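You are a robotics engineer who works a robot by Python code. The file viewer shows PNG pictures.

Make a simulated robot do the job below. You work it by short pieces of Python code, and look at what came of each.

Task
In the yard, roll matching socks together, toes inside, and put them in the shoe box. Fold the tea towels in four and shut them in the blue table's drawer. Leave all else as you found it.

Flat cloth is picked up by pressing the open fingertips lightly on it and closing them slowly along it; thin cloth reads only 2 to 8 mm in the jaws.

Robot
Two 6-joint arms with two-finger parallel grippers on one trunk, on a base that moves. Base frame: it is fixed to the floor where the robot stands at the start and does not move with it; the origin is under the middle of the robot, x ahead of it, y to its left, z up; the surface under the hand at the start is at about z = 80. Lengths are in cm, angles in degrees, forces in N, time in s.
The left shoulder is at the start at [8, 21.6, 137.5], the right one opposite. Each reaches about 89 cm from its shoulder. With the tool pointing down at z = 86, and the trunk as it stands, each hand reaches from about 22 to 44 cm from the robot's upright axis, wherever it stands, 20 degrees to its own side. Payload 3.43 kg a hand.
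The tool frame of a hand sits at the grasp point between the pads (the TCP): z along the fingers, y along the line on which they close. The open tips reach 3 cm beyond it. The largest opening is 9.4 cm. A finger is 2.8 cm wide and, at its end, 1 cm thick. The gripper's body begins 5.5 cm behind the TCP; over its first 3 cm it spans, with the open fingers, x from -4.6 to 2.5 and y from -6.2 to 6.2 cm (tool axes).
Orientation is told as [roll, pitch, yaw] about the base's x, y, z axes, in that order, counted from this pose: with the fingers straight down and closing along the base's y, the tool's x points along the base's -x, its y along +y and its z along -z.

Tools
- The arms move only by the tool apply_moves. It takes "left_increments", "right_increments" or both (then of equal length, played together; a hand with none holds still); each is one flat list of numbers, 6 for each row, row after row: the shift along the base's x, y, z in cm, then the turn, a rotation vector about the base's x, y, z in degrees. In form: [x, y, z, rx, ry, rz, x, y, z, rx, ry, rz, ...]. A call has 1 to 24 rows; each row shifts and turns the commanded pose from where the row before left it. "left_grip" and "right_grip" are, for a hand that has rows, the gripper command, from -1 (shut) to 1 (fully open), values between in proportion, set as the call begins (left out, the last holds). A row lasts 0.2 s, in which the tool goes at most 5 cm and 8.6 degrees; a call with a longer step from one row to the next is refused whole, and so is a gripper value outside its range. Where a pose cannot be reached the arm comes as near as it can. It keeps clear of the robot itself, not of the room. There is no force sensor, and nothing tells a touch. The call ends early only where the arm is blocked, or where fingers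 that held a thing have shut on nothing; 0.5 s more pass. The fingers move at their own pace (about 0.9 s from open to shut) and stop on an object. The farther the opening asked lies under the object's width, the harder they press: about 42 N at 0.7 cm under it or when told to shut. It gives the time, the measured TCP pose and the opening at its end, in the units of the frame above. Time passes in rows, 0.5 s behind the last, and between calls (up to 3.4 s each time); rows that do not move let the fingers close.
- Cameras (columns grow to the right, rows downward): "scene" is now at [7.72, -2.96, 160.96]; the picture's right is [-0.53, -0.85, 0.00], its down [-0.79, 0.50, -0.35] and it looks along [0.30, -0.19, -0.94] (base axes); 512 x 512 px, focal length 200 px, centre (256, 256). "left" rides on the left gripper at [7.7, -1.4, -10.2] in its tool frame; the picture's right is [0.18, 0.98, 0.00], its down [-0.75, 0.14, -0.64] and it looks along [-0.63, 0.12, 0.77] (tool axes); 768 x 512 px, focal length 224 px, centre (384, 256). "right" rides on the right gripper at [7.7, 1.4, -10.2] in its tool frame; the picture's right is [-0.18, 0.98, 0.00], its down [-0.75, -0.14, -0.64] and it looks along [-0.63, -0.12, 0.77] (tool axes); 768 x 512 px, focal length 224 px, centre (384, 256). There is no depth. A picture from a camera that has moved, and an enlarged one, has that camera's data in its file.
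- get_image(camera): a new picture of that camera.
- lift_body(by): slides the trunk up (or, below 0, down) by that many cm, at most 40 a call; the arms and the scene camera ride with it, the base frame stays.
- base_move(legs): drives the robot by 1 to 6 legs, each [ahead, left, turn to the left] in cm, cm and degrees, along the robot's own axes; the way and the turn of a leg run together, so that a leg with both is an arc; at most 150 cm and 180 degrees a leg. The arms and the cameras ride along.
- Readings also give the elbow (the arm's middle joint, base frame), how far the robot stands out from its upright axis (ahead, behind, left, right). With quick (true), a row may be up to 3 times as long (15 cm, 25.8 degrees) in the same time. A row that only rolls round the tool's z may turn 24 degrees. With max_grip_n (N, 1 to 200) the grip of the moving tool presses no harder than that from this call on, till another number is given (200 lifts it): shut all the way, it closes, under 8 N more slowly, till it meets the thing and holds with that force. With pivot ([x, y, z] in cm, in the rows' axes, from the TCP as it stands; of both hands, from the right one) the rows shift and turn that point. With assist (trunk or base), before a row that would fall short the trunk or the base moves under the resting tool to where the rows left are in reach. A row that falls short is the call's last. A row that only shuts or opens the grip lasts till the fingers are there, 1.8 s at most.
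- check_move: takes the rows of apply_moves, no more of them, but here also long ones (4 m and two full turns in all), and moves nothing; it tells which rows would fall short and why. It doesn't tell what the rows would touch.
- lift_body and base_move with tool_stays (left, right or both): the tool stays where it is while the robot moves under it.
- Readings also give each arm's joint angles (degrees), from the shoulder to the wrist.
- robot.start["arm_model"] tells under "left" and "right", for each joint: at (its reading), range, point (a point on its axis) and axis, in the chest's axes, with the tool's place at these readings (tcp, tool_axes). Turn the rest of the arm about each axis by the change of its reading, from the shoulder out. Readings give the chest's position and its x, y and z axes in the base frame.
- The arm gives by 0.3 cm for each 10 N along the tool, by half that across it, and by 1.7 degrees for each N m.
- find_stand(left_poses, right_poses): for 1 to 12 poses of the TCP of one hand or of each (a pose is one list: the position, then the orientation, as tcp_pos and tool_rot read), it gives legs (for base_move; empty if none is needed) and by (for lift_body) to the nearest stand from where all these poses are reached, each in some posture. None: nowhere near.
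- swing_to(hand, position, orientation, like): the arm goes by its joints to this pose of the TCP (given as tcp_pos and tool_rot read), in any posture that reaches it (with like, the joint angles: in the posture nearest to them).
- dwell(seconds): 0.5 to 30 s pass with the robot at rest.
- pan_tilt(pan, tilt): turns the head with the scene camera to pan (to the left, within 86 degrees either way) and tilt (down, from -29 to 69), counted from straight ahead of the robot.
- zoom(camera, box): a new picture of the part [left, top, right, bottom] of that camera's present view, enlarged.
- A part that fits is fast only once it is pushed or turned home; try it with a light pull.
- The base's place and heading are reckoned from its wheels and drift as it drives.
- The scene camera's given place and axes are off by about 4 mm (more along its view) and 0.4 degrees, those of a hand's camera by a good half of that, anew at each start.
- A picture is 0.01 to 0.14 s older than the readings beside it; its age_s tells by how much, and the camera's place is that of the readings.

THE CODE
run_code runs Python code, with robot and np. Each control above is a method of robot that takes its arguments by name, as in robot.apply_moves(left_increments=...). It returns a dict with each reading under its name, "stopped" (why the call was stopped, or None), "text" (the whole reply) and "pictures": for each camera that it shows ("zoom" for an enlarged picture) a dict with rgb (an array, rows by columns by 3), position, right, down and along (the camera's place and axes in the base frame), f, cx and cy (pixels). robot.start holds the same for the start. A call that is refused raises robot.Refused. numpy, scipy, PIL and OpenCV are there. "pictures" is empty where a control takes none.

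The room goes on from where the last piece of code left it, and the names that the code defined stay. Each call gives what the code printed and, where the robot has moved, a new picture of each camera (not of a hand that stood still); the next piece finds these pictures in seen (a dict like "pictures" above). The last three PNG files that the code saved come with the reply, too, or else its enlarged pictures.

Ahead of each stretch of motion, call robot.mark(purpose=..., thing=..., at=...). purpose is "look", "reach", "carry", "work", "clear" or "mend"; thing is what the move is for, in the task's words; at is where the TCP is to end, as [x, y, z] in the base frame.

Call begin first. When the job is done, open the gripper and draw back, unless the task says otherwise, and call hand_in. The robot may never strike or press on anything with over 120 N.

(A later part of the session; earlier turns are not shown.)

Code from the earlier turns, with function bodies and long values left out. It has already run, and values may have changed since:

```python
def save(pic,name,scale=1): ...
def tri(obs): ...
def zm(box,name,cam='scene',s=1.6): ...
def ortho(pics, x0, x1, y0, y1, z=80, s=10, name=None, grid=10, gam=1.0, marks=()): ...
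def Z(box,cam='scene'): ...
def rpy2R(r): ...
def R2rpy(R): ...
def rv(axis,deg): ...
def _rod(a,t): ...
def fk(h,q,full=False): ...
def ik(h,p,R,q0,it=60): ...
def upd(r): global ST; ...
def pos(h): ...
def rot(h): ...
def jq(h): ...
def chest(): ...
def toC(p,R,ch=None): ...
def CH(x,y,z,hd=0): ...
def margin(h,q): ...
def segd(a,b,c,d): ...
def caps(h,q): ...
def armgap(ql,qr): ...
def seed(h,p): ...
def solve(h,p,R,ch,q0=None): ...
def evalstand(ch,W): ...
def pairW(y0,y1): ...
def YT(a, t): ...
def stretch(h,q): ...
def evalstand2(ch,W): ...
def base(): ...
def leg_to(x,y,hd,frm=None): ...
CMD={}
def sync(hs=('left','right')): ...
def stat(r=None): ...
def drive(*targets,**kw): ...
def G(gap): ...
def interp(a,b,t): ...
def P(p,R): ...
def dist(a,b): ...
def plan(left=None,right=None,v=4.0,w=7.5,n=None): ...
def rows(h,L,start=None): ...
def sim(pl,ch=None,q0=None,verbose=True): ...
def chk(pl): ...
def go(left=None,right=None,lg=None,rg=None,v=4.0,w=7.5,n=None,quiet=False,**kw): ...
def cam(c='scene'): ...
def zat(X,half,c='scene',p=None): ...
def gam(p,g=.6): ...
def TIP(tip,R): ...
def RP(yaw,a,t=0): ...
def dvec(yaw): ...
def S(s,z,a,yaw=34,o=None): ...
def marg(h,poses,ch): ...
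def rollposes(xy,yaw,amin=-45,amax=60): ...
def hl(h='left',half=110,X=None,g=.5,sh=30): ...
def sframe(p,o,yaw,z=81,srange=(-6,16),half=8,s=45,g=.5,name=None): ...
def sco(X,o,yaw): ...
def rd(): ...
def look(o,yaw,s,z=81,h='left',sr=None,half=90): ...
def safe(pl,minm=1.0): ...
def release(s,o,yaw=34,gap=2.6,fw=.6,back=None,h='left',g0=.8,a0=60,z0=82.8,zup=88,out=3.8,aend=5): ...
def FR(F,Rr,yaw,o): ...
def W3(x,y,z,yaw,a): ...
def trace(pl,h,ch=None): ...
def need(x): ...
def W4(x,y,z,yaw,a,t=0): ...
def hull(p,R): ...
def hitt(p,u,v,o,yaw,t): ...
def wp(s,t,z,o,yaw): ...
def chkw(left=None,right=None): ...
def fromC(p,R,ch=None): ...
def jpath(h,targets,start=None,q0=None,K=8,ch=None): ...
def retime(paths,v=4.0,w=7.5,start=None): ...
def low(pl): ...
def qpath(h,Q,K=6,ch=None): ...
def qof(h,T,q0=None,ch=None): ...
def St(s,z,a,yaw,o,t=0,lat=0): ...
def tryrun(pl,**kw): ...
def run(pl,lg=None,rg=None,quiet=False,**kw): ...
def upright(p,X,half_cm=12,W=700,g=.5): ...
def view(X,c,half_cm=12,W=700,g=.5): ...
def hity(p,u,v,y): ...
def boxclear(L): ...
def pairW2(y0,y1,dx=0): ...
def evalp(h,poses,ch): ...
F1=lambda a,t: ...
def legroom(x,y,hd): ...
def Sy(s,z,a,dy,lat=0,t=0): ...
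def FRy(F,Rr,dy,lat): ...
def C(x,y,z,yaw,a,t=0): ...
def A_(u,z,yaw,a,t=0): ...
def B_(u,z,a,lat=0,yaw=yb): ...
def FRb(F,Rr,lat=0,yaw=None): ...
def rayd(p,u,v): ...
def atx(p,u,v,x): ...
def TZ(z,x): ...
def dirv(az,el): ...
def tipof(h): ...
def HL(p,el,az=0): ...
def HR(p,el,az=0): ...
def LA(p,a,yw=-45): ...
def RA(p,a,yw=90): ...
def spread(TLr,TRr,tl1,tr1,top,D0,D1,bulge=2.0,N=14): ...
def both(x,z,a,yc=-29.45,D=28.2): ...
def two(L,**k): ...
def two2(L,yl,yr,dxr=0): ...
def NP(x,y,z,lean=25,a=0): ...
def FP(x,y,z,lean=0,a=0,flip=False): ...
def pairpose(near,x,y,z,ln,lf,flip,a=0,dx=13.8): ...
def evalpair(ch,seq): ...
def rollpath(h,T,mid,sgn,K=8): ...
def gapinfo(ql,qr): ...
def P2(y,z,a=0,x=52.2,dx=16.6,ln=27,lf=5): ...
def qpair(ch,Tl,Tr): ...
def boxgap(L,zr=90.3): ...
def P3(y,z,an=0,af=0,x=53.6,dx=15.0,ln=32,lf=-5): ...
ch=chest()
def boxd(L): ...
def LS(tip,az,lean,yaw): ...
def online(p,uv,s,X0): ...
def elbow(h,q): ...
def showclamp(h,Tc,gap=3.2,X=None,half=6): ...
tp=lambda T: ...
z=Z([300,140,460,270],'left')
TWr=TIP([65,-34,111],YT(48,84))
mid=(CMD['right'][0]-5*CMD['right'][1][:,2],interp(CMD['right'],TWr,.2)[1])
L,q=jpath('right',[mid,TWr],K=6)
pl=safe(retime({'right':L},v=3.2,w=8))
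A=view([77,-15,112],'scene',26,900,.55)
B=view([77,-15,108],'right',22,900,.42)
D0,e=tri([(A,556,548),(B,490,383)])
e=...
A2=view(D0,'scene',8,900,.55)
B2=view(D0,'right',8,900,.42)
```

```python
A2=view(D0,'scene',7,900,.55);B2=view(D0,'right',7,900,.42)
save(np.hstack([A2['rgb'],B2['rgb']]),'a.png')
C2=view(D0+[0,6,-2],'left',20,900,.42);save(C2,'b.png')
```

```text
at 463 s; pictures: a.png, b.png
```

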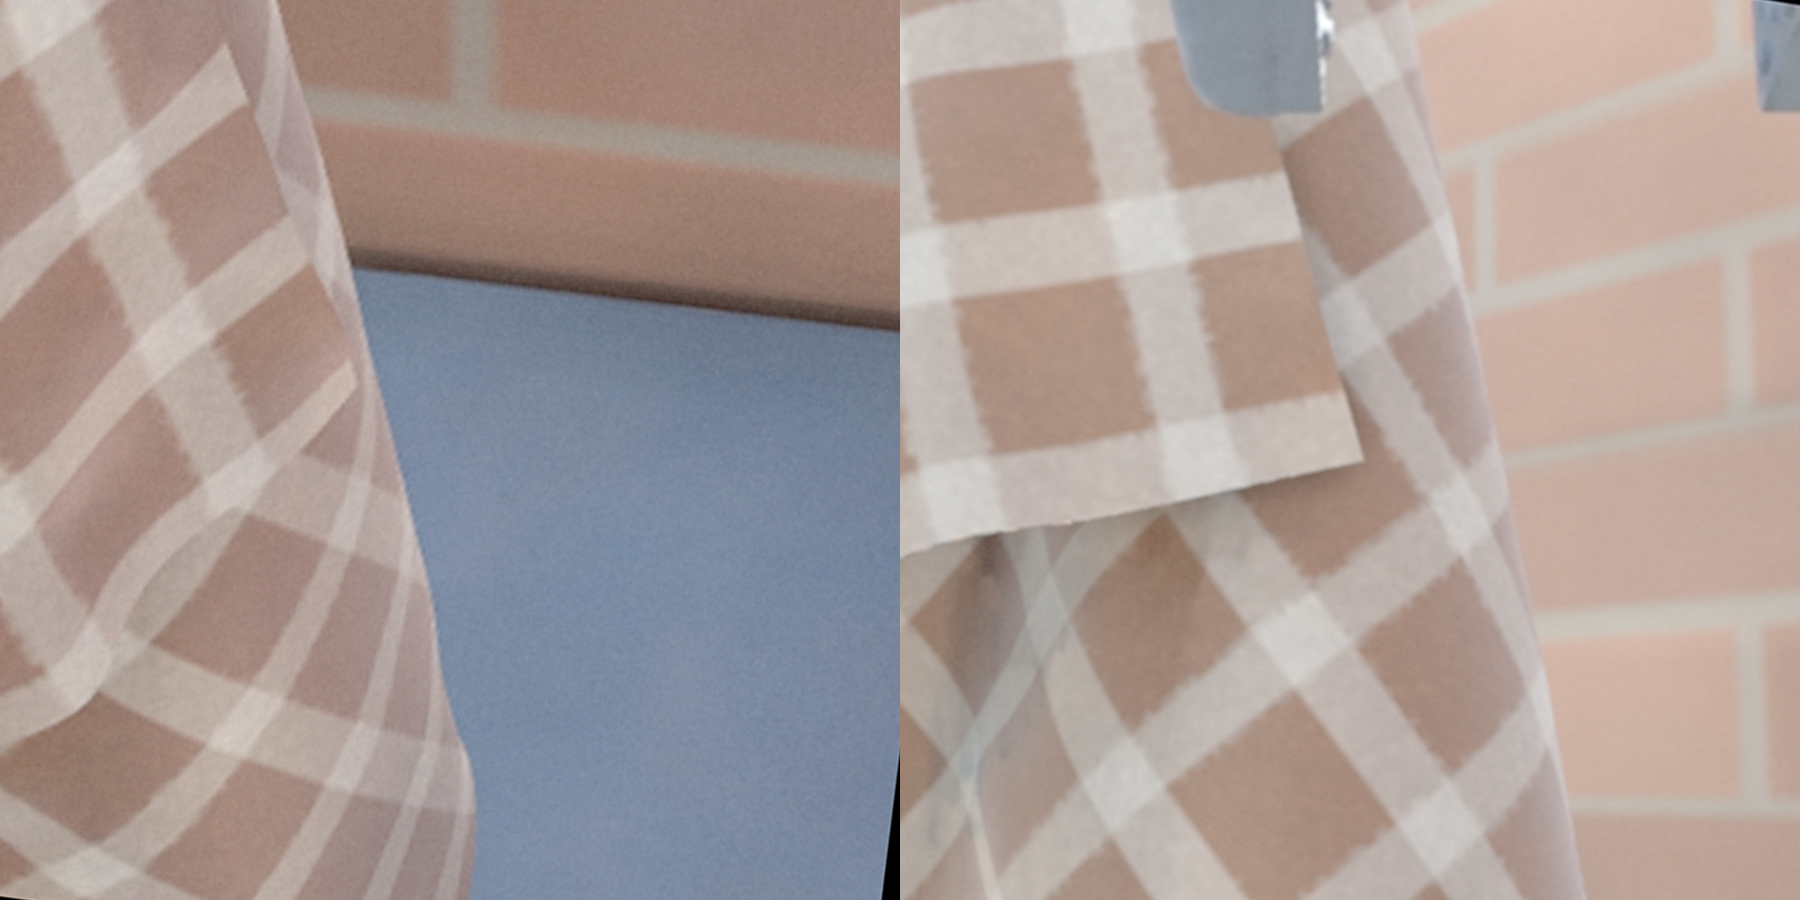

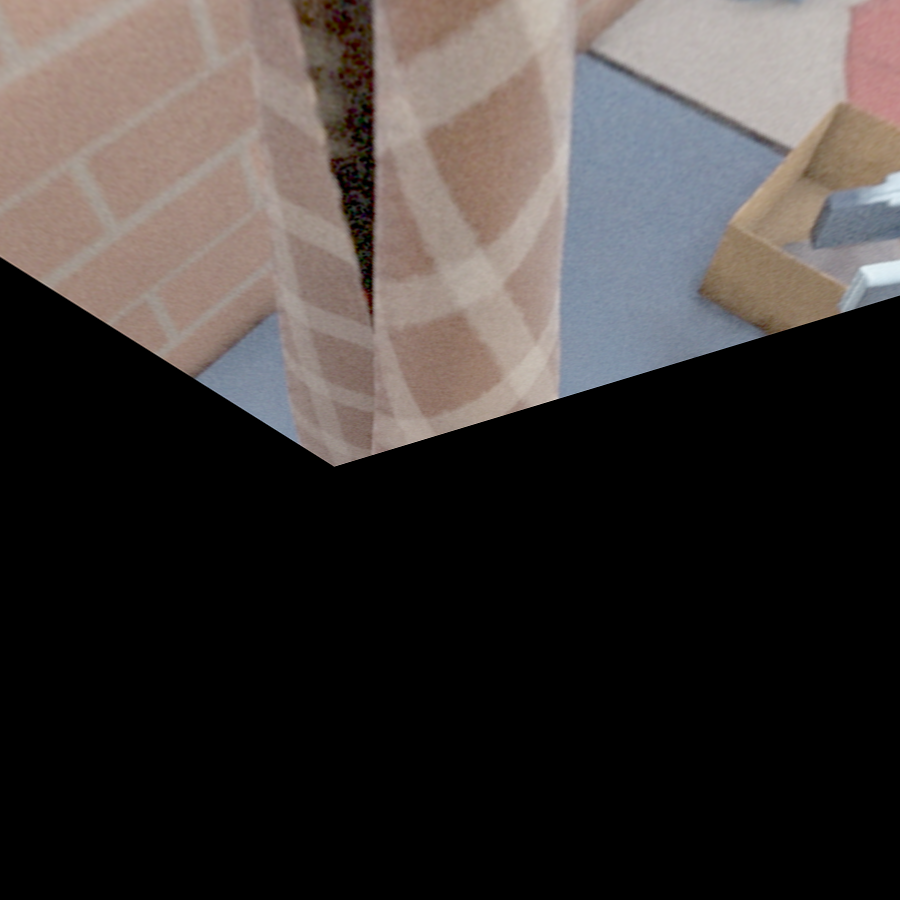

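```python
D0,e=tri([(A2,357,383),(B2,463,460)]);P1,e1=tri([(A2,245,507),(B2,305,495)]);P2_,e2=tri([(A2,297,238),(B2,395,205)]);print(D0.round(2),e,P1.round(2),e1,P2_.round(2),e2)
n=np.cross(P1-D0,P2_-D0);n/=np.linalg.norm(n);u=(P1-D0)/np.linalg.norm(P1-D0);w=np.cross(n,u);print(n,u,w)
for a,b in(((337,548),(400,635)),((368,450),(555,510)),((245,720),(218,780)),((378,750),(540,830)),((340,290),(450,320)),((315,170),(470,60)),((100,660),(55,495))):
    X,e=tri([(A2,*a),(B2,*b)]);print(X.round(1),e,'u %.1f w %.1f n %.1f'%((X-D0)@u,(X-D0)@w,(X-D0)@n))
```

```text
[ 74.54 -20.74 109.98] [0.26, 0.26] [ 72.3  -19.34 109.32] [0.26, 0.26] [ 73.5  -20.12 114.3 ] [0.3, 0.3]
[0.52926473 0.84843976 0.00536736] [-0.82220775  0.51444179 -0.24356532] [-0.20941169  0.12449745  0.96986965]
[ 73.5 -20.5 107.1] [0.18, 0.18] u 1.7 w -2.6 n -0.4
[ 74.9 -21.5 108.8] [1.04, 1.04] u -0.4 w -1.3 n -0.4
[ 71.2 -19.2 104.9] [0.07, 0.07] u 4.8 w -4.0 n -0.5
[ 73.4 -22.1 103.5] [1.44, 1.44] u 1.8 w -6.2 n -1.8
[ 74.3 -20.6 112.4] [0.3, 0.3] u -0.3 w 2.4 n 0.0
[ 73.6 -21.  116.3] [0.98, 0.98] u -0.9 w 6.3 n -0.7
[ 68.9 -17.6 109.2] [0.09, 0.09] u 6.4 w 0.9 n -0.4
at 463 s; pictures: none, as the robot has not moved
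```

```python
tl0=tipof('left');Rl0=CMD['left'][1]
for rot_,tl,roll in((-70,[76,-16,137],0),(-70,[76,-16,137],-20),(-80,[76,-14,137],0),(-70,[76,-16,137],20)):
    R=rv([0,0,1],rot_)@Rl0@rv([0,0,1],roll);print(rot_,roll,evalp('left',[TIP(tl,R)],ch),R[:,0].round(2),R[:,2].round(2))
```

```text
-70 0 [(0.0, 16, 95, 84, -105)] [ 0.95  0.25 -0.17] [ 0.2  -0.94 -0.28]
-70 -20 [(0.0, 16, 95, 84, -105)] [ 0.82  0.31 -0.48] [ 0.2  -0.94 -0.28]
-80 0 [(0.0, 18, 83, 91, -112)] [ 0.98  0.08 -0.17] [ 0.03 -0.96 -0.28]
-70 20 [(0.0, 16, 95, 84, -105)] [0.97 0.16 0.17] [ 0.2  -0.94 -0.28]
at 463 s; pictures: none, as the robot has not moved
```

```python
rot_=-70;tl=np.array([76,-15,137.])
Ll=[TIP(tl0+(tl-tl0)*t,rv([0,0,1],rot_*t)@Rl0) for t in np.linspace(0,1,10)[1:]]
pl=safe({'left':Ll});sim(pl)
robot.mark(purpose='work',thing='brown tea towel, turn its corner to the right hand',at=[float(v) for v in Ll[-1][0]])
run(pl);robot.dwell(seconds=2.0)
A=view([71,-17,112],'scene',15,900,.55);B=view([71,-17,111],'right',13,900,.42)
save(np.hstack([A['rgb'],B['rgb']]),'a.png')
```

```text
sim rows 9 {'left': 'err 0.0 margin 9 step 13 q [  18   50   95   85 -106 -116]'} armgap 22.3
t=464.9 base [14.35, -30.02, 0.3] chestz 139.5
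 l [75.14, -12.23, 137.95] [74.1, -9.7, -165.2] gap 0.59 q [18, 50, 96, 86, -106, -115]
 r [62.75, -36.13, 111.53] [-0.3, -84.2, 48.0] gap 3.23 q [-1, -12, 127, 62, -55, -53]
at 470 s; pictures: scene, left, a.png
```

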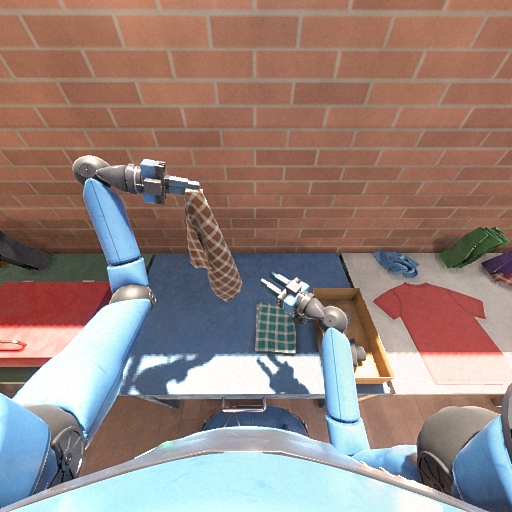

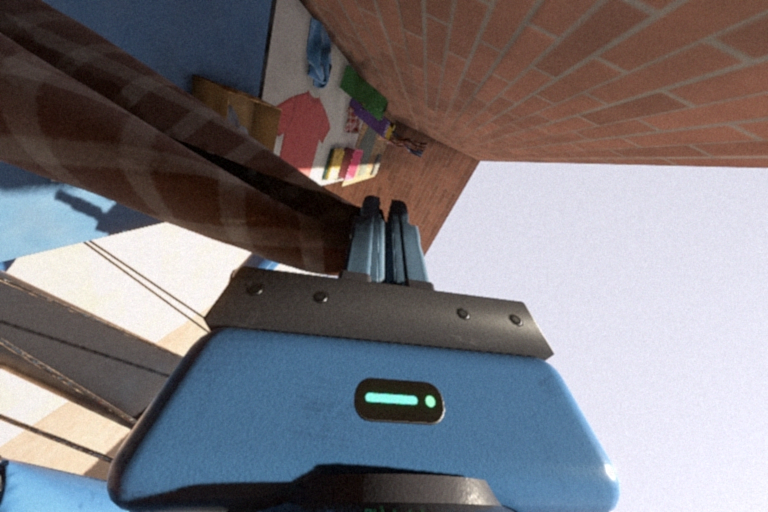

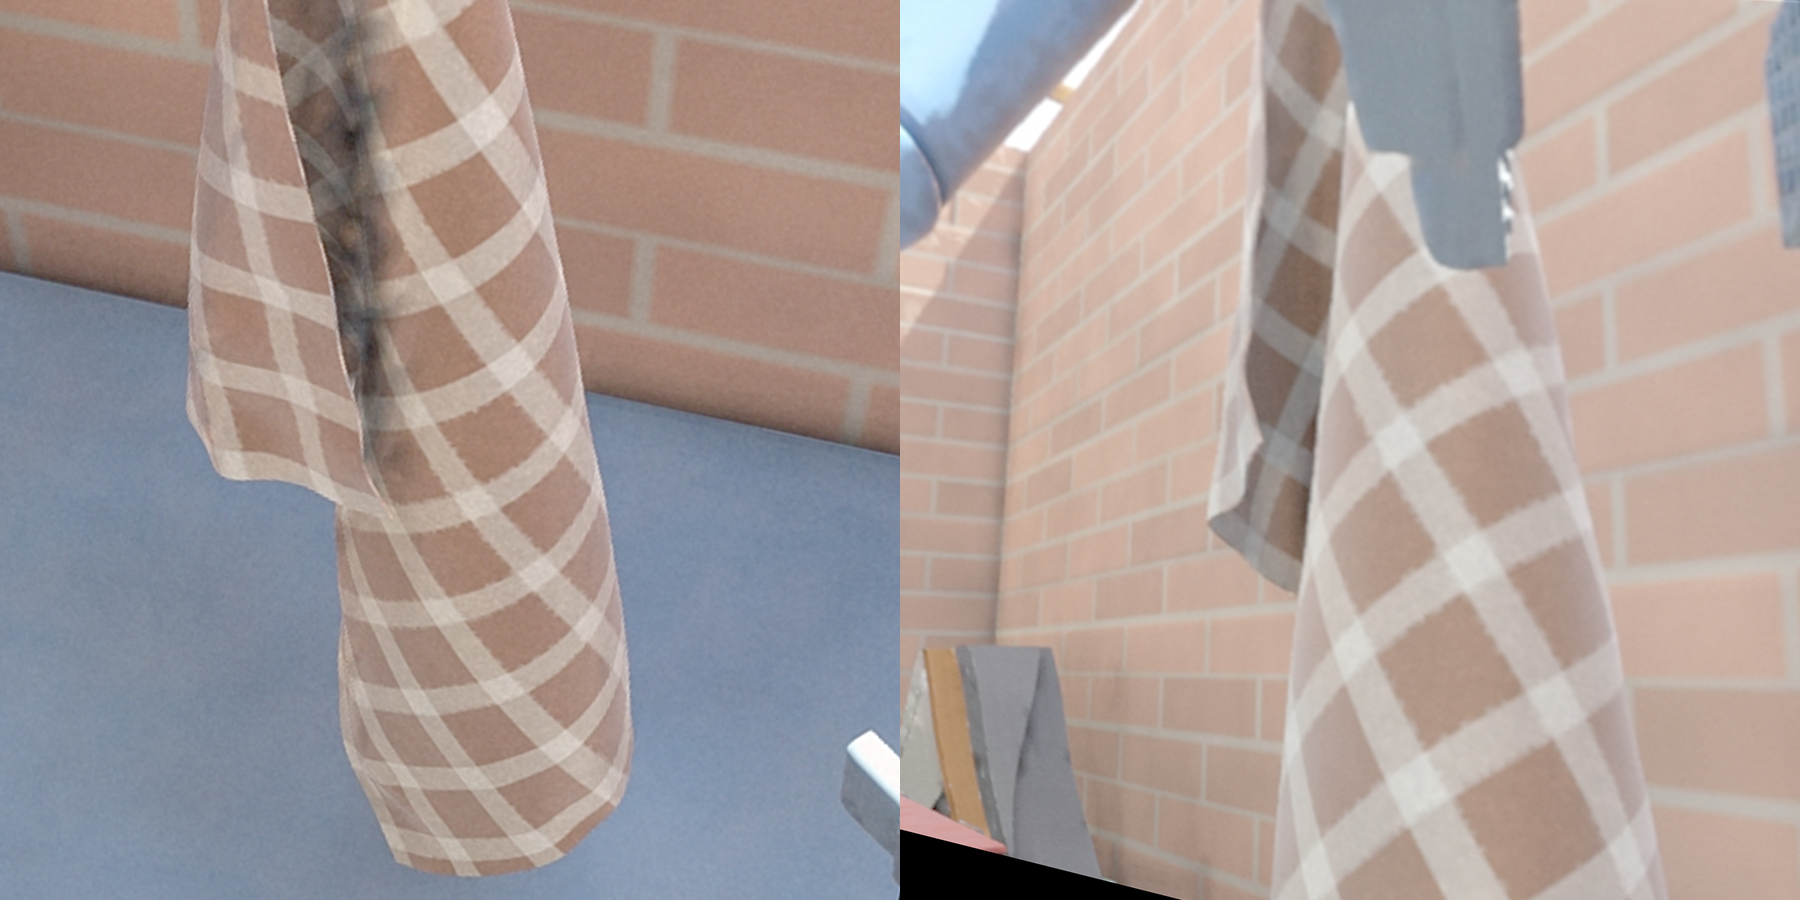

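```python
for b in((362,440),(345,500)): print(tri([(A,397,527),(B,*b)]))
X,e=tri([(A,397,527),(B,362,440)])
A2=view(X,'scene',7,900,.55);B2=view(X,'right',7,900,.42)
save(np.hstack([A2['rgb'],B2['rgb']]),'a.png')
```

```text
(array([ 68.35156584, -16.11709066, 111.04405686]), [0.25, 0.25])
(array([ 68.72674522, -15.55959234, 109.7083996 ]), [0.36, 0.36])
at 475 s; pictures: a.png
```

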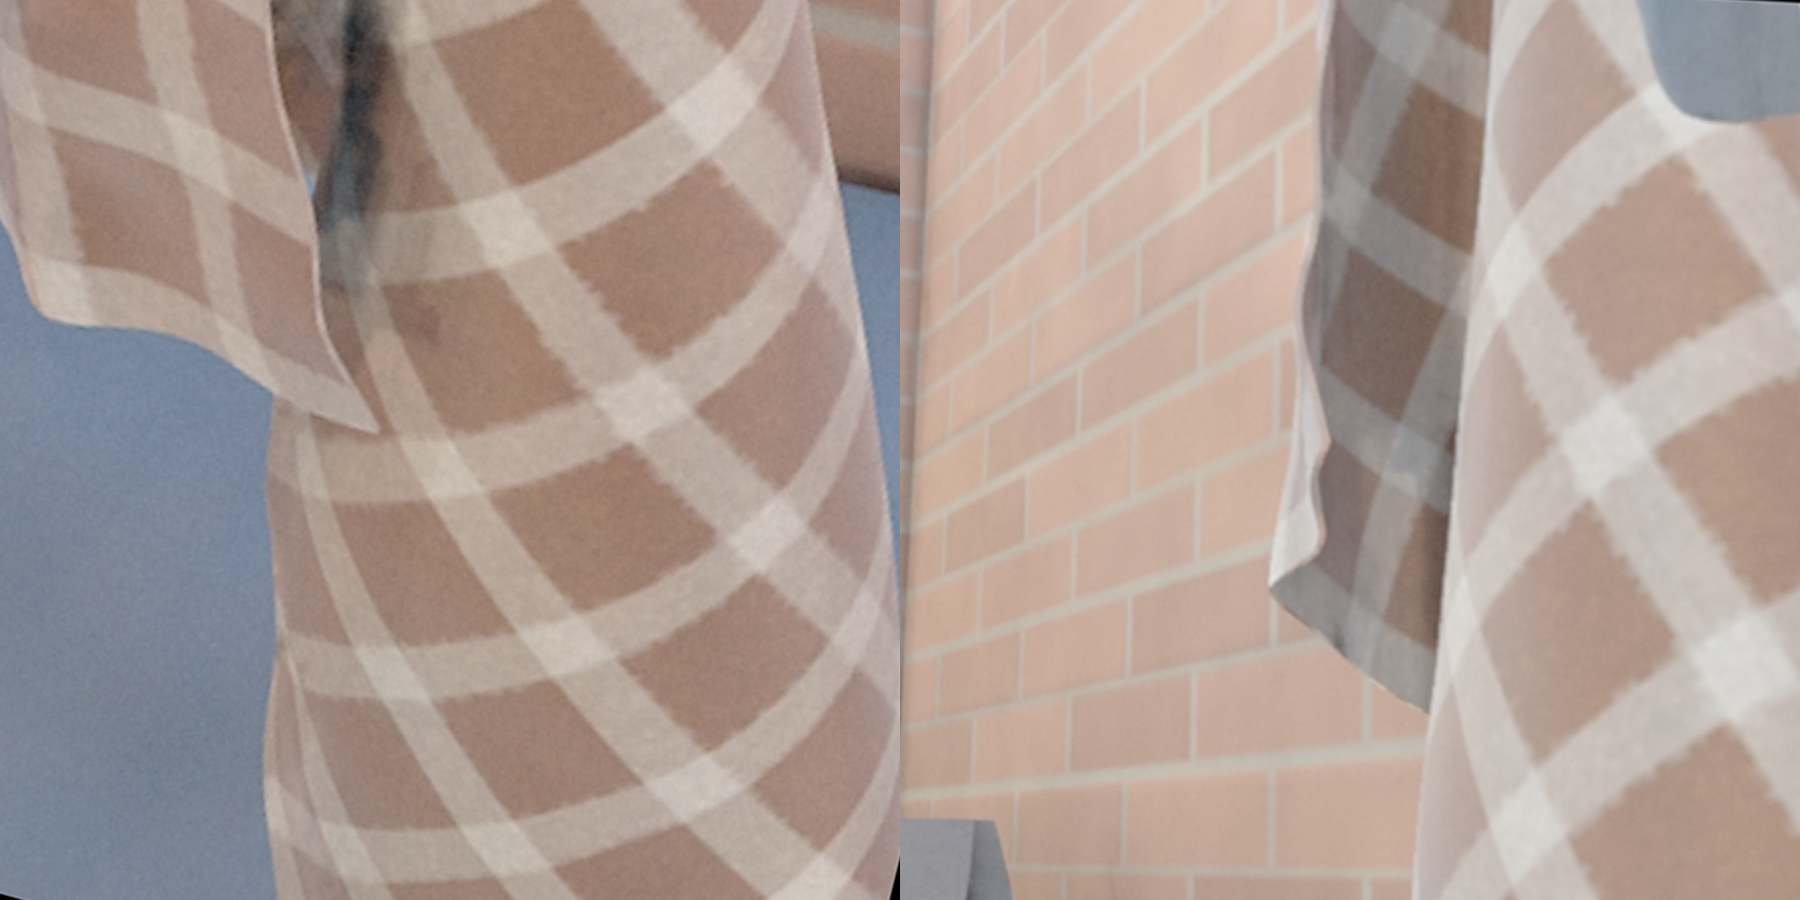

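```python
D0,e=tri([(A2,379,434),(B2,430,442)]);print(D0,e)
for a,b in(((262,383),(415,478)),((45,318),(415,555)),((315,245),(412,215)),((510,235),(600,270)),((640,400),(705,445)),((770,530),(845,665))):
    X,e=tri([(A2,*a),(B2,*b)]);print(X.round(1),e,(X-D0).round(1))
print(B2['along'])
```

```text
[ 68.33781987 -15.09123892 111.27261833] [0.18, 0.18]
[ 69.  -13.  111.1] [0.27, 0.27] [ 0.7  2.1 -0.2]
[ 70.5  -9.  110.1] [0.75, 0.75] [ 2.2  6.1 -1.1]
[ 68.4 -14.2 115.3] [0.24, 0.24] [0.1 0.9 4. ]
[ 70.6 -16.5 114. ] [0.25, 0.25] [ 2.3 -1.5  2.8]
[ 70.9 -18.7 110.7] [0.37, 0.37] [ 2.6 -3.7 -0.6]
[ 71.7 -20.9 107.3] [0.37, 0.37] [ 3.4 -5.8 -4. ]
[0.44806104 0.87167213 0.19856737]
at 475 s; pictures: none, as the robot has not moved
```

```python
zd=dirv(62,-7);sd=np.array([.02,.22,.97]);sd-=zd*(sd@zd);sd/=np.linalg.norm(sd)
Rc=TZ(zd,-sd);Tc=TIP(D0+2.7*zd+1.35*sd+0.2*Rc[:,1],Rc);Tp=(Tc[0]-5.5*zd,Rc);print(Rc[:,1])
t0=tipof('right');t1=Tp[0]+3*zd
L=[TIP(t0+(t1-t0)*t+np.array([-1.5,0,0])*np.sin(np.pi*t),interp(CMD['right'],Tp,t)[1]) for t in np.linspace(0,1,9)[1:]]
pl=safe(retime({'right':L},v=3.3,w=6.5));sim(pl)
robot.mark(purpose='reach',thing='brown tea towel, second corner of the short hem',at=[float(v) for v in Tc[0]])
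run(pl,rg=2.6)
A,B=showclamp('right',Tc,2.6)
```

```text
[-0.88458959  0.4584224  -0.08573313]
sim rows 6 {'right': 'err 0.0 margin 21 step 5 q [-22   5 114  53 -52 -50]'} armgap 16.9
t=477.6 base [14.35, -30.02, 0.3] chestz 139.5
 l [75.13, -12.25, 137.95] [74.1, -9.7, -165.1] gap 0.59 q [18, 50, 96, 86, -106, -115]
 r [65.1, -19.75, 113.5] [-35.2, -81.6, 97.0] gap 2.64 q [-23, 4, 115, 52, -52, -49]
at 480 s; pictures: scene, right, a.png
```

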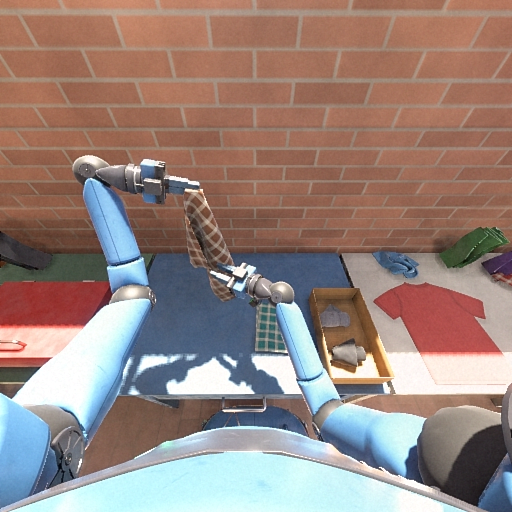

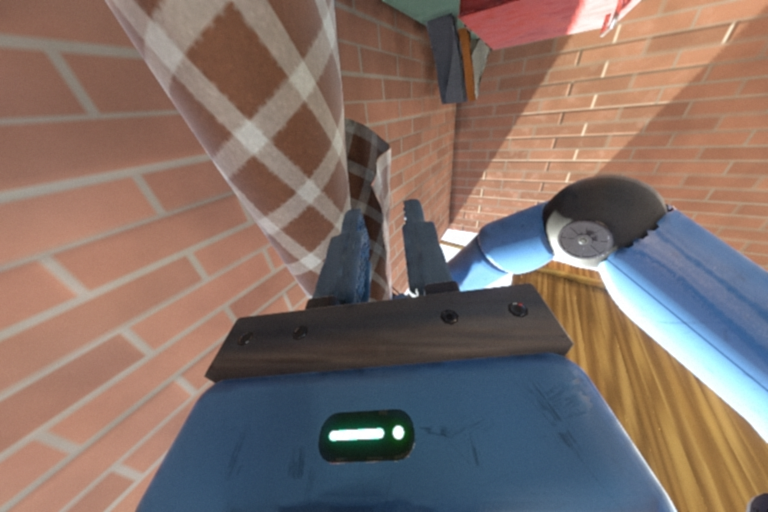

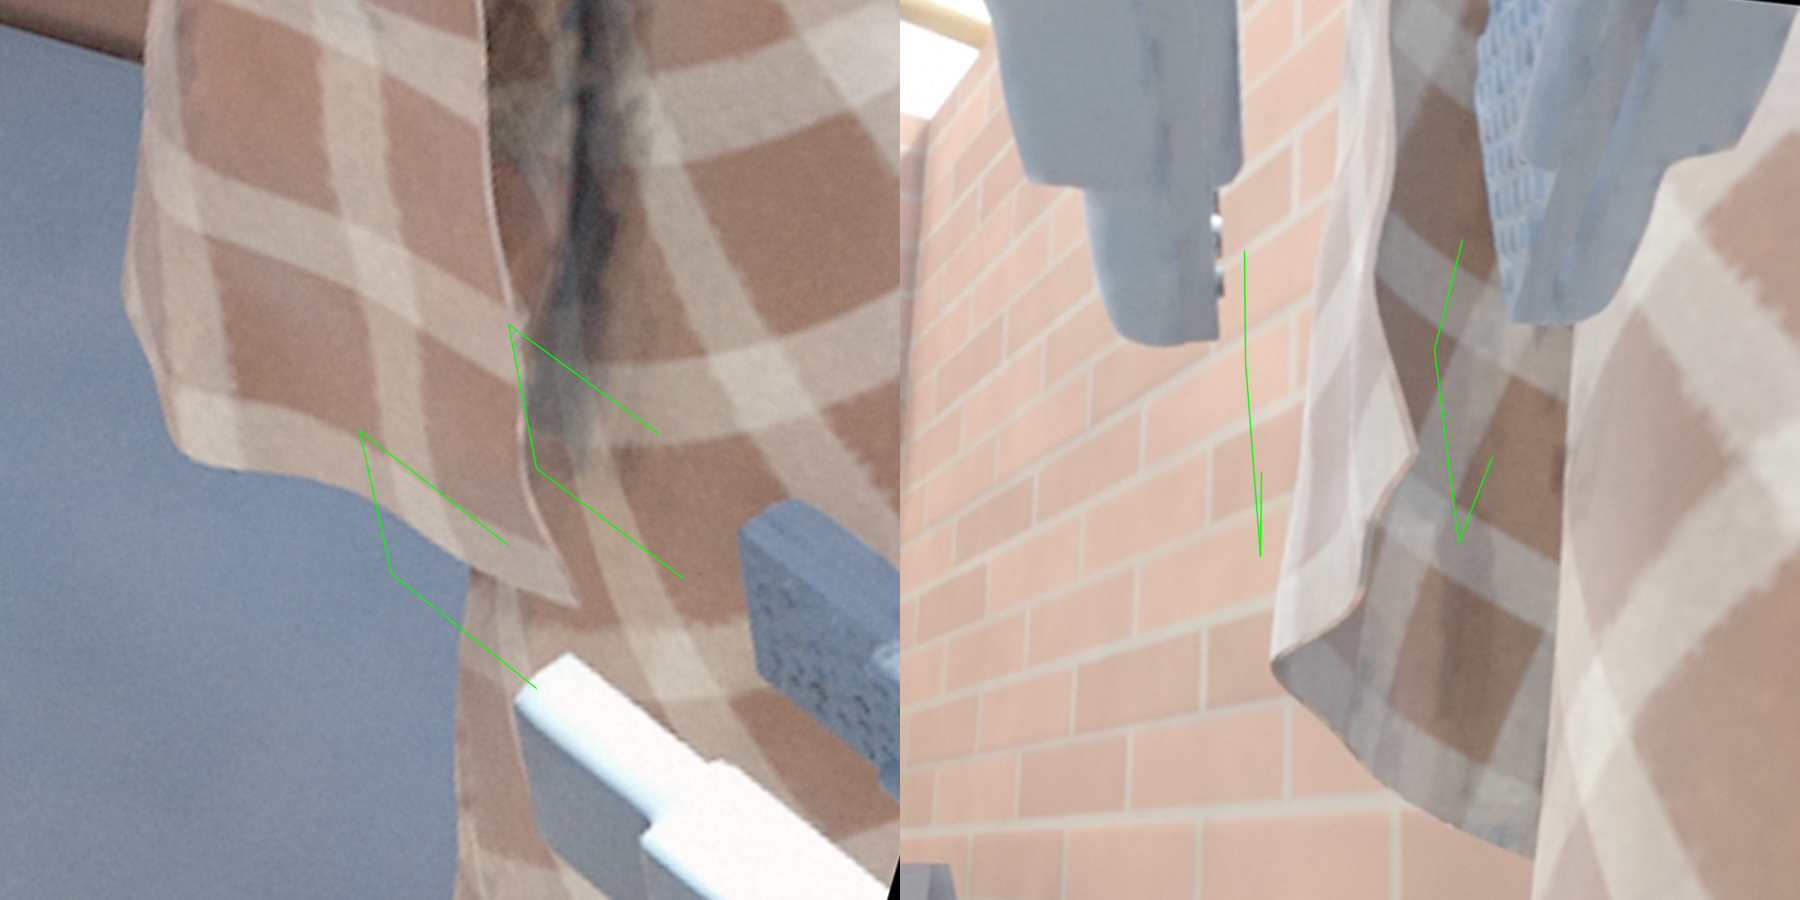

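```python
D1,e=tri([(A,580,607),(B,517,453)]);print(D1,e,'in tool',Tc[1].T@(D1-Tc[0]-3*zd))
Tc=TIP(D1+2.6*zd+1.35*sd+0.25*Rc[:,1],Rc)
go(right=[Tc],v=2.0,quiet=True)
go(right=[Tc],rg=0)
A,B=showclamp('right',Tc,0.2)
```

```text
[ 68.47113679 -14.91557121 111.38954626] [0.29, 0.29] in tool [ 1.21099033 -0.24742535 -2.49817871]
t=486.6 base [14.35, -30.02, 0.3] chestz 139.5
 l [75.15, -12.21, 137.93] [74.1, -9.7, -165.1] gap 0.59 q [18, 50, 96, 86, -106, -115]
 r [67.81, -14.83, 112.95] [-35.2, -81.6, 97.5] gap 0.51 q [-28, 11, 106, 50, -47, -48]
at 489 s; pictures: scene, right, a.png
```

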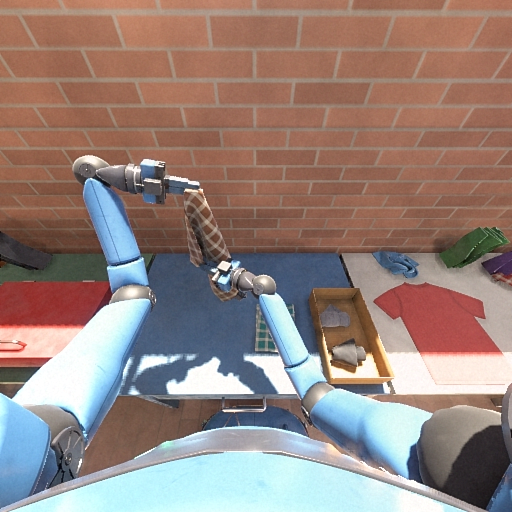

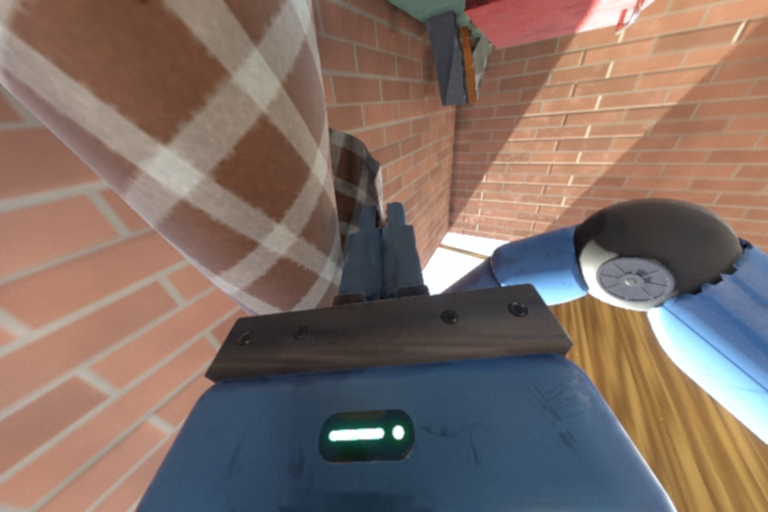

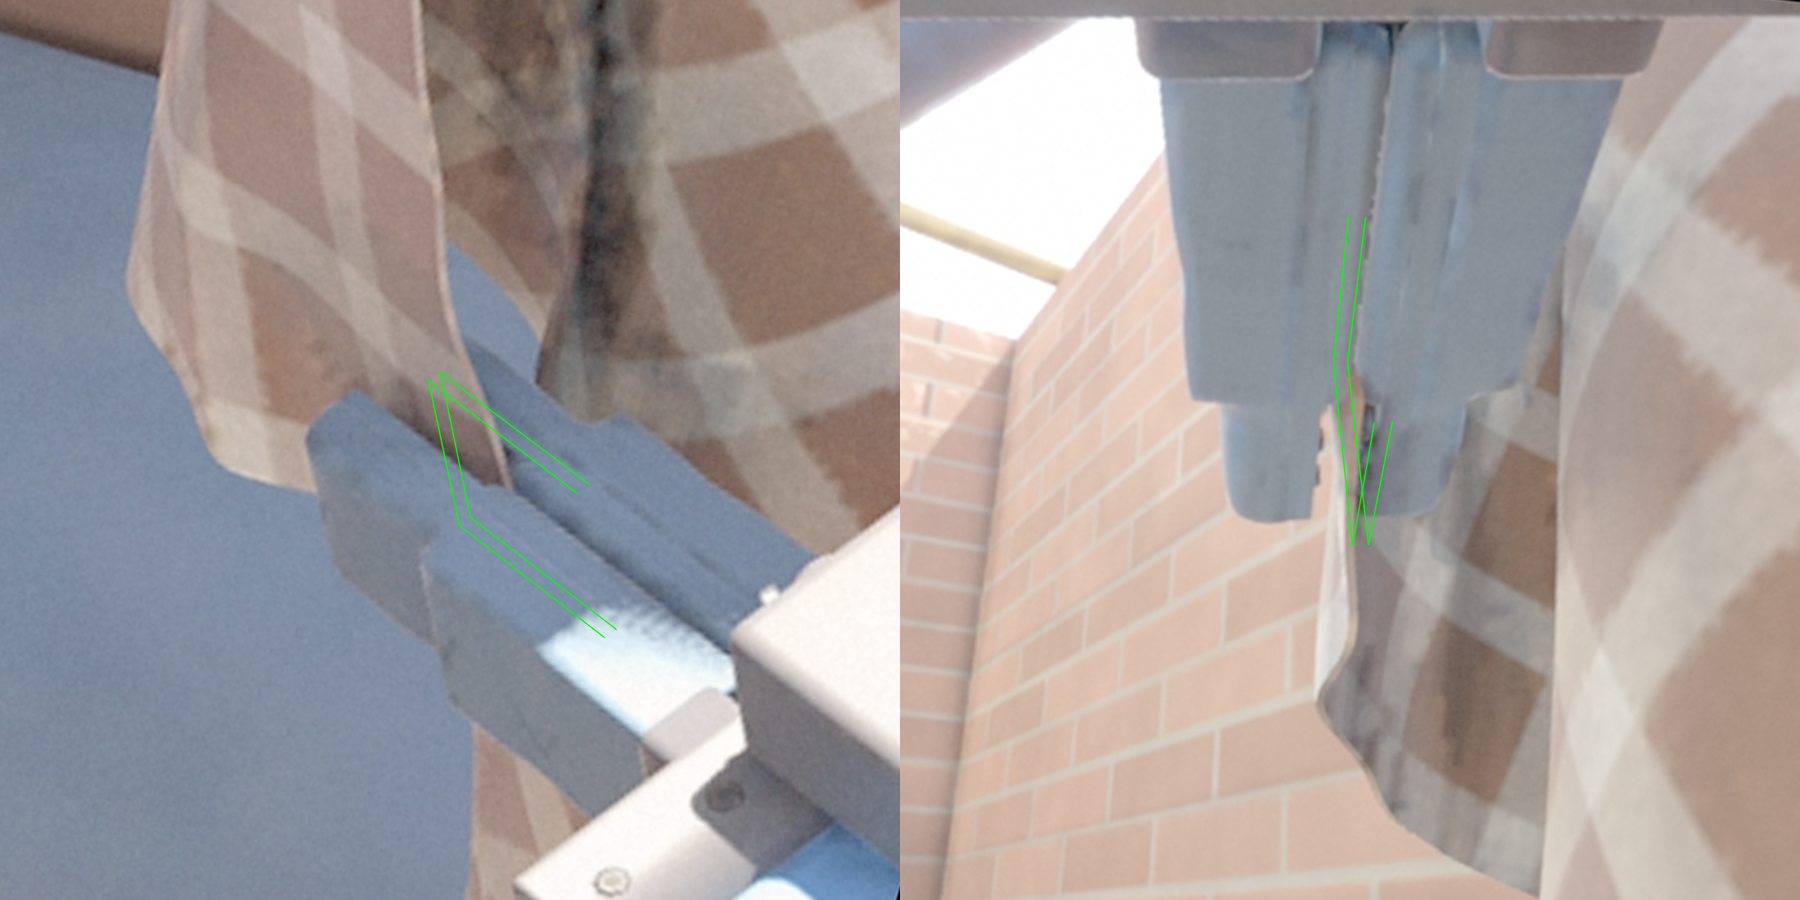

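```python
yc=-13.0
robot.mark(purpose='carry',thing='brown tea towel, to the free part of the table',at=[76,2,137])
drive((14.3,yc,0));ch=chest()
RL=LA([0,0,0],58,-90)[1];RR=RA([0,0,0],58,90)[1]
tl1=[77,yc+13.9,125];tr1=[77,yc-13.9,125]
D0_=np.linalg.norm(tipof('left')-tipof('right'));print(D0_)
pl=spread(RL,RR,tl1,tr1,'left',D0_,27.8);sim(pl)
print([round(float(np.linalg.norm(tp(a)-tp(b))),1) for a,b in zip(pl['left'],pl['right'])])
print([tuple(int(v) for v in tp(b).round()) for b in pl['right']])
```

```text
t=491.9 base [14.28, -13.06, -0.6] chestz 139.5
 l [75.28, 4.49, 137.89] [74.2, -9.7, -165.5] gap 0.59 q [18, 50, 96, 86, -106, -115]
 r [67.87, 1.86, 112.9] [-34.8, -81.5, 96.7] gap 0.48 q [-28, 11, 106, 50, -47, -48]
25.57218009314975
sim rows 11 {'left': 'err 0.0 margin 11 step 11 q [ -12   28  131  -11 -101  -86]', 'right': 'err 0.0 margin 13 step 7 q [ -13   28  130  -11 -101  -85]'} armgap 15.8
[25.5, 25.4, 25.4, 25.5, 25.6, 25.8, 26.1, 26.4, 26.8, 27.3, 27.8]
[(69, 1, 112), (69, -3, 111), (69, -7, 111), (69, -10, 111), (69, -14, 112), (70, -17, 114), (71, -20, 115), (72, -23, 117), (74, -25, 120), (75, -26, 122), (77, -27, 125)]
at 492 s; pictures: scene, right, left
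```

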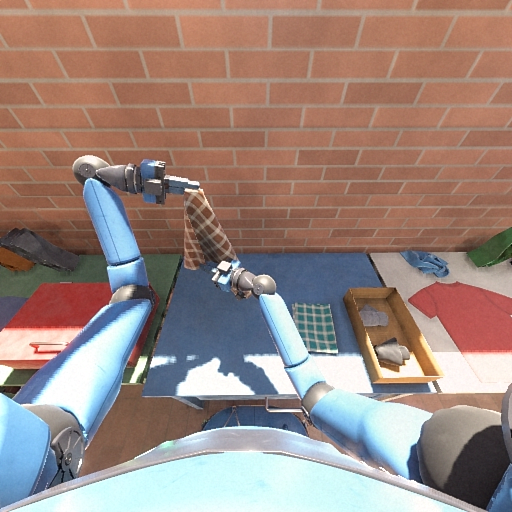

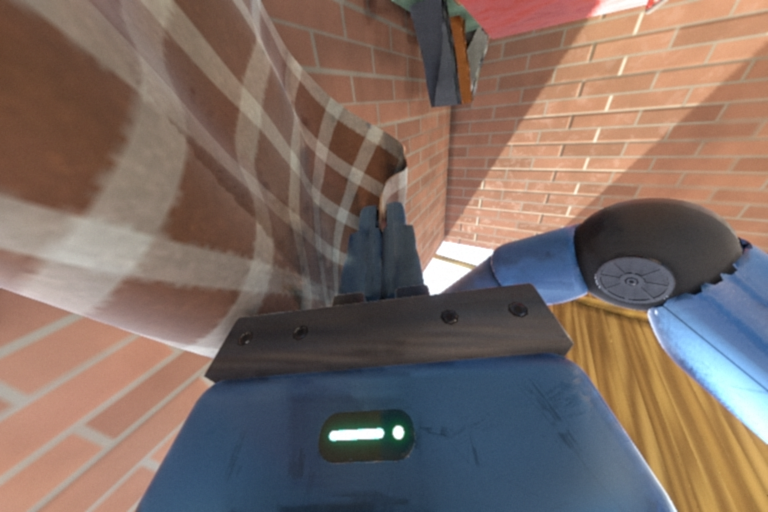

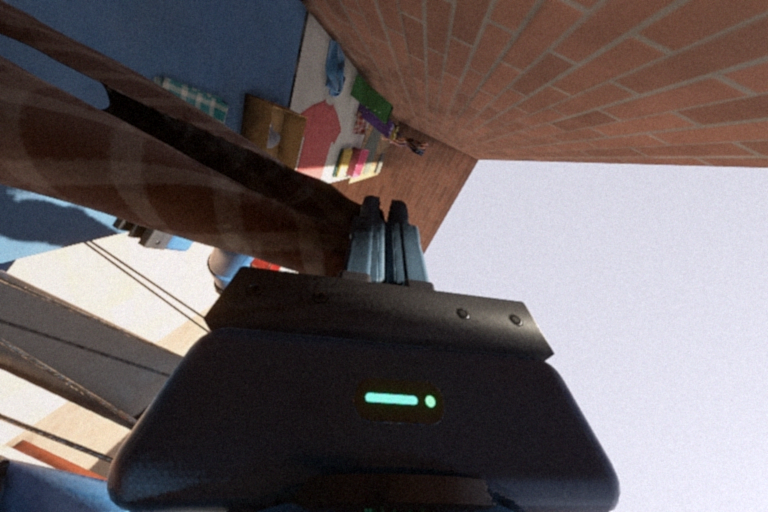

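```python
robot.mark(purpose='work',thing='brown tea towel, spread it out',at=[float(v) for v in pl['right'][-1][0]])
run(safe(pl));robot.dwell(seconds=1.0)
save(view([78,yc,108],'scene',27,1000,.55),'a.png')
```

```text
t=495.9 base [14.28, -13.09, -0.6] chestz 139.5
 l [74.35, 0.62, 126.59] [58.1, -0.2, -90.0] gap 0.62 q [-12, 28, 131, -11, -101, -85]
 r [74.41, -27.1, 126.68] [-57.7, 0.0, 90.0] gap 0.37 q [-13, 28, 130, -11, -101, -85]
at 499 s; pictures: scene, right, left, a.png
```

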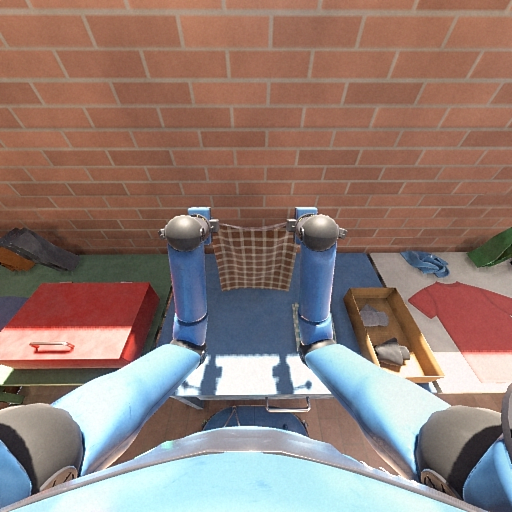

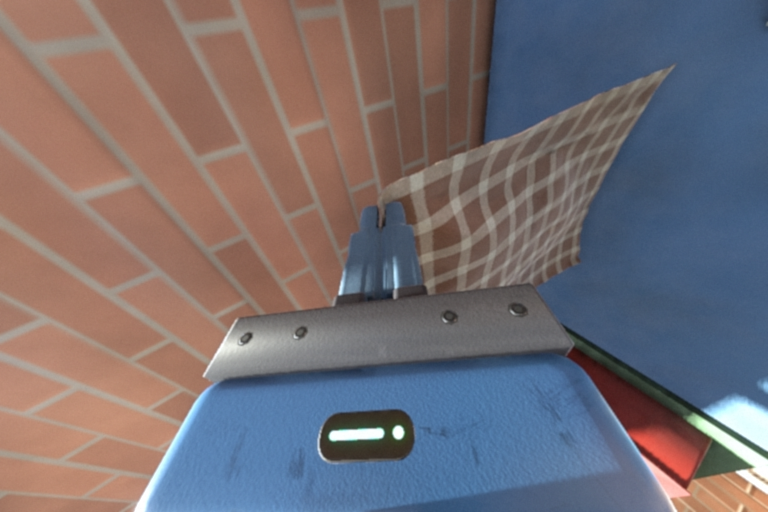

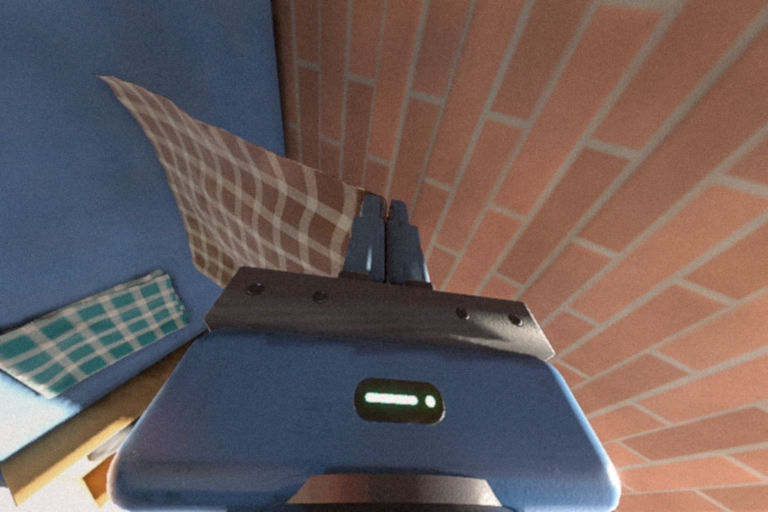

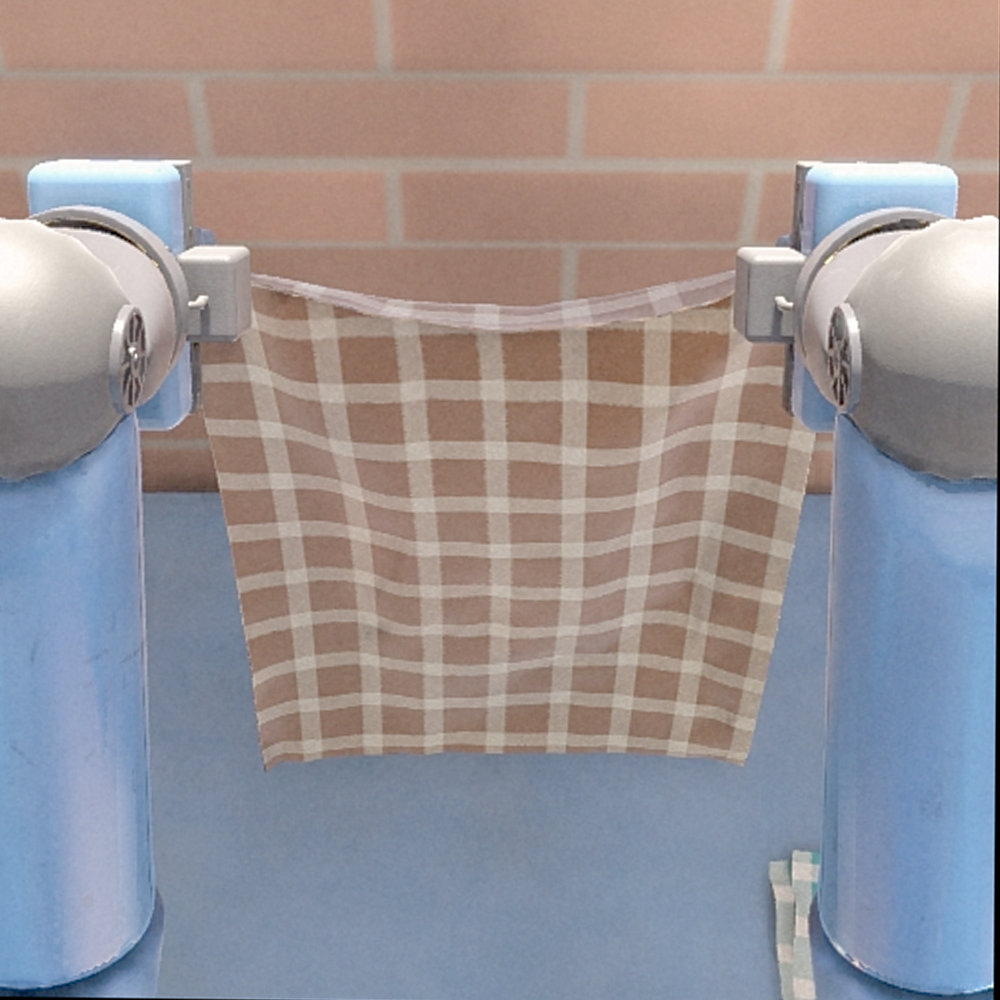

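```python
A=view([78,yc,108],'scene',27,1000,.55);pL=cam('left');pR=cam('right')
print(tri([(A,266,771),(pL,99,76)]),tri([(A,743,766),(pR,674,65)]))
def marg(T,h='left'):
    q,e=ik(h,*toC(*T,ch),jq(h),60);return (round(e,1),int(margin(h,q)[1:5].min()),int(q[0]),int(q[2]),int(q[4]))
for x,z in((70,122),(67,121),(64,115),(61,113),(56,107),(53,105),(50,99),(47,99)):
    print(x,z,[(a,marg(LA([x,yc+14,z],a,-90))) for a in((55,65,75) if z>112 else (30,42,55) if z>100 else (15,25,35))])
```

```text
(array([75.89855759,  1.73421803, 84.73759482]), [0.61, 0.61]) (array([ 76.24448933, -28.89974037,  84.24996269]), [0.03, 0.03])
70 122 [(55, (0.0, 4, -14, 142, -107)), (65, (0.0, 2, -15, 144, -91)), (75, (0.0, 2, -16, 144, -73))]
67 121 [(55, (0.1, 0, -16, 147, -107)), (65, (1.5, 0, -17, 147, -90)), (75, (1.1, 0, -18, 147, -72))]
64 115 [(55, (1.3, 0, -18, 147, -95)), (65, (1.3, 0, -20, 147, -76)), (75, (0.0, 0, -21, 146, -58))]
61 113 [(55, (3.6, 0, -21, 147, -90)), (65, (2.9, 0, -23, 147, -71)), (75, (0.0, 0, -25, 146, -53))]
56 107 [(30, (0.9, 0, -18, 147, -115)), (42, (3.4, 0, -22, 147, -97)), (55, (3.0, 0, -27, 147, -74))]
53 105 [(30, (2.8, 0, -21, 147, -111)), (42, (4.5, 0, -26, 147, -91)), (55, (2.9, 0, -33, 147, -70))]
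50 99 [(15, (1.3, 0, -19, 143, -115)), (25, (0.0, 0, -22, 146, -103)), (35, (0.4, 0, -27, 147, -88))]
47 99 [(15, (0.9, 0, -21, 147, -115)), (25, (2.2, 0, -27, 147, -102)), (35, (2.6, 0, -34, 147, -87))]
at 504 s; pictures: 1131_zoom.png
```

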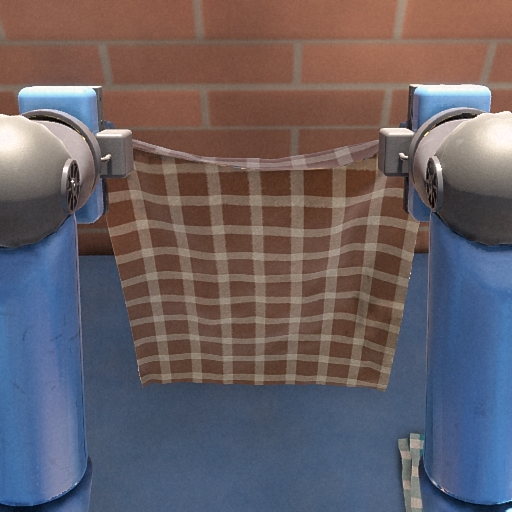

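```python
yl,yr=yc+14.2,yc-14.2
L,R=two2([(79.5,122.3,60),(76,120,63),(71,118.6,68),(66.3,114.2,68)],yl,yr)
pl=safe(plan(L,R,v=[1.6,1.8,2.2,2.4],w=5));sim(pl)
robot.mark(purpose='work',thing='brown tea towel, lay it down for the first fold',at=[float(v) for v in R[-1][0]])
run(pl)
save(view([72,yc,86],'scene',20,1000,.55),'a.png')
a=view([72,yc+15,83],'left',9,600,.45);b=view([72,yc-15,83],'right',9,600,.45);save(np.hstack([a['rgb'],b['rgb']]),'b.png')
```

```text
sim rows 12 {'left': 'err 0.0 margin 3 step 4 q [-18  -9 144 -18 -69 -77]', 'right': 'err 0.0 margin 4 step 4 q [-19  -8 143 -19 -69 -76]'} armgap 18.0
t=507.7 base [14.28, -13.09, -0.6] chestz 139.5
 l [63.54, 0.9, 115.42] [67.8, 0.1, -90.1] gap 0.62 q [-18, -9, 144, -18, -70, -76]
 r [63.53, -27.43, 115.34] [-67.9, -0.3, 90.0] gap 0.35 q [-19, -8, 144, -18, -69, -76]
at 512 s; pictures: scene, right, left, a.png, b.png
```

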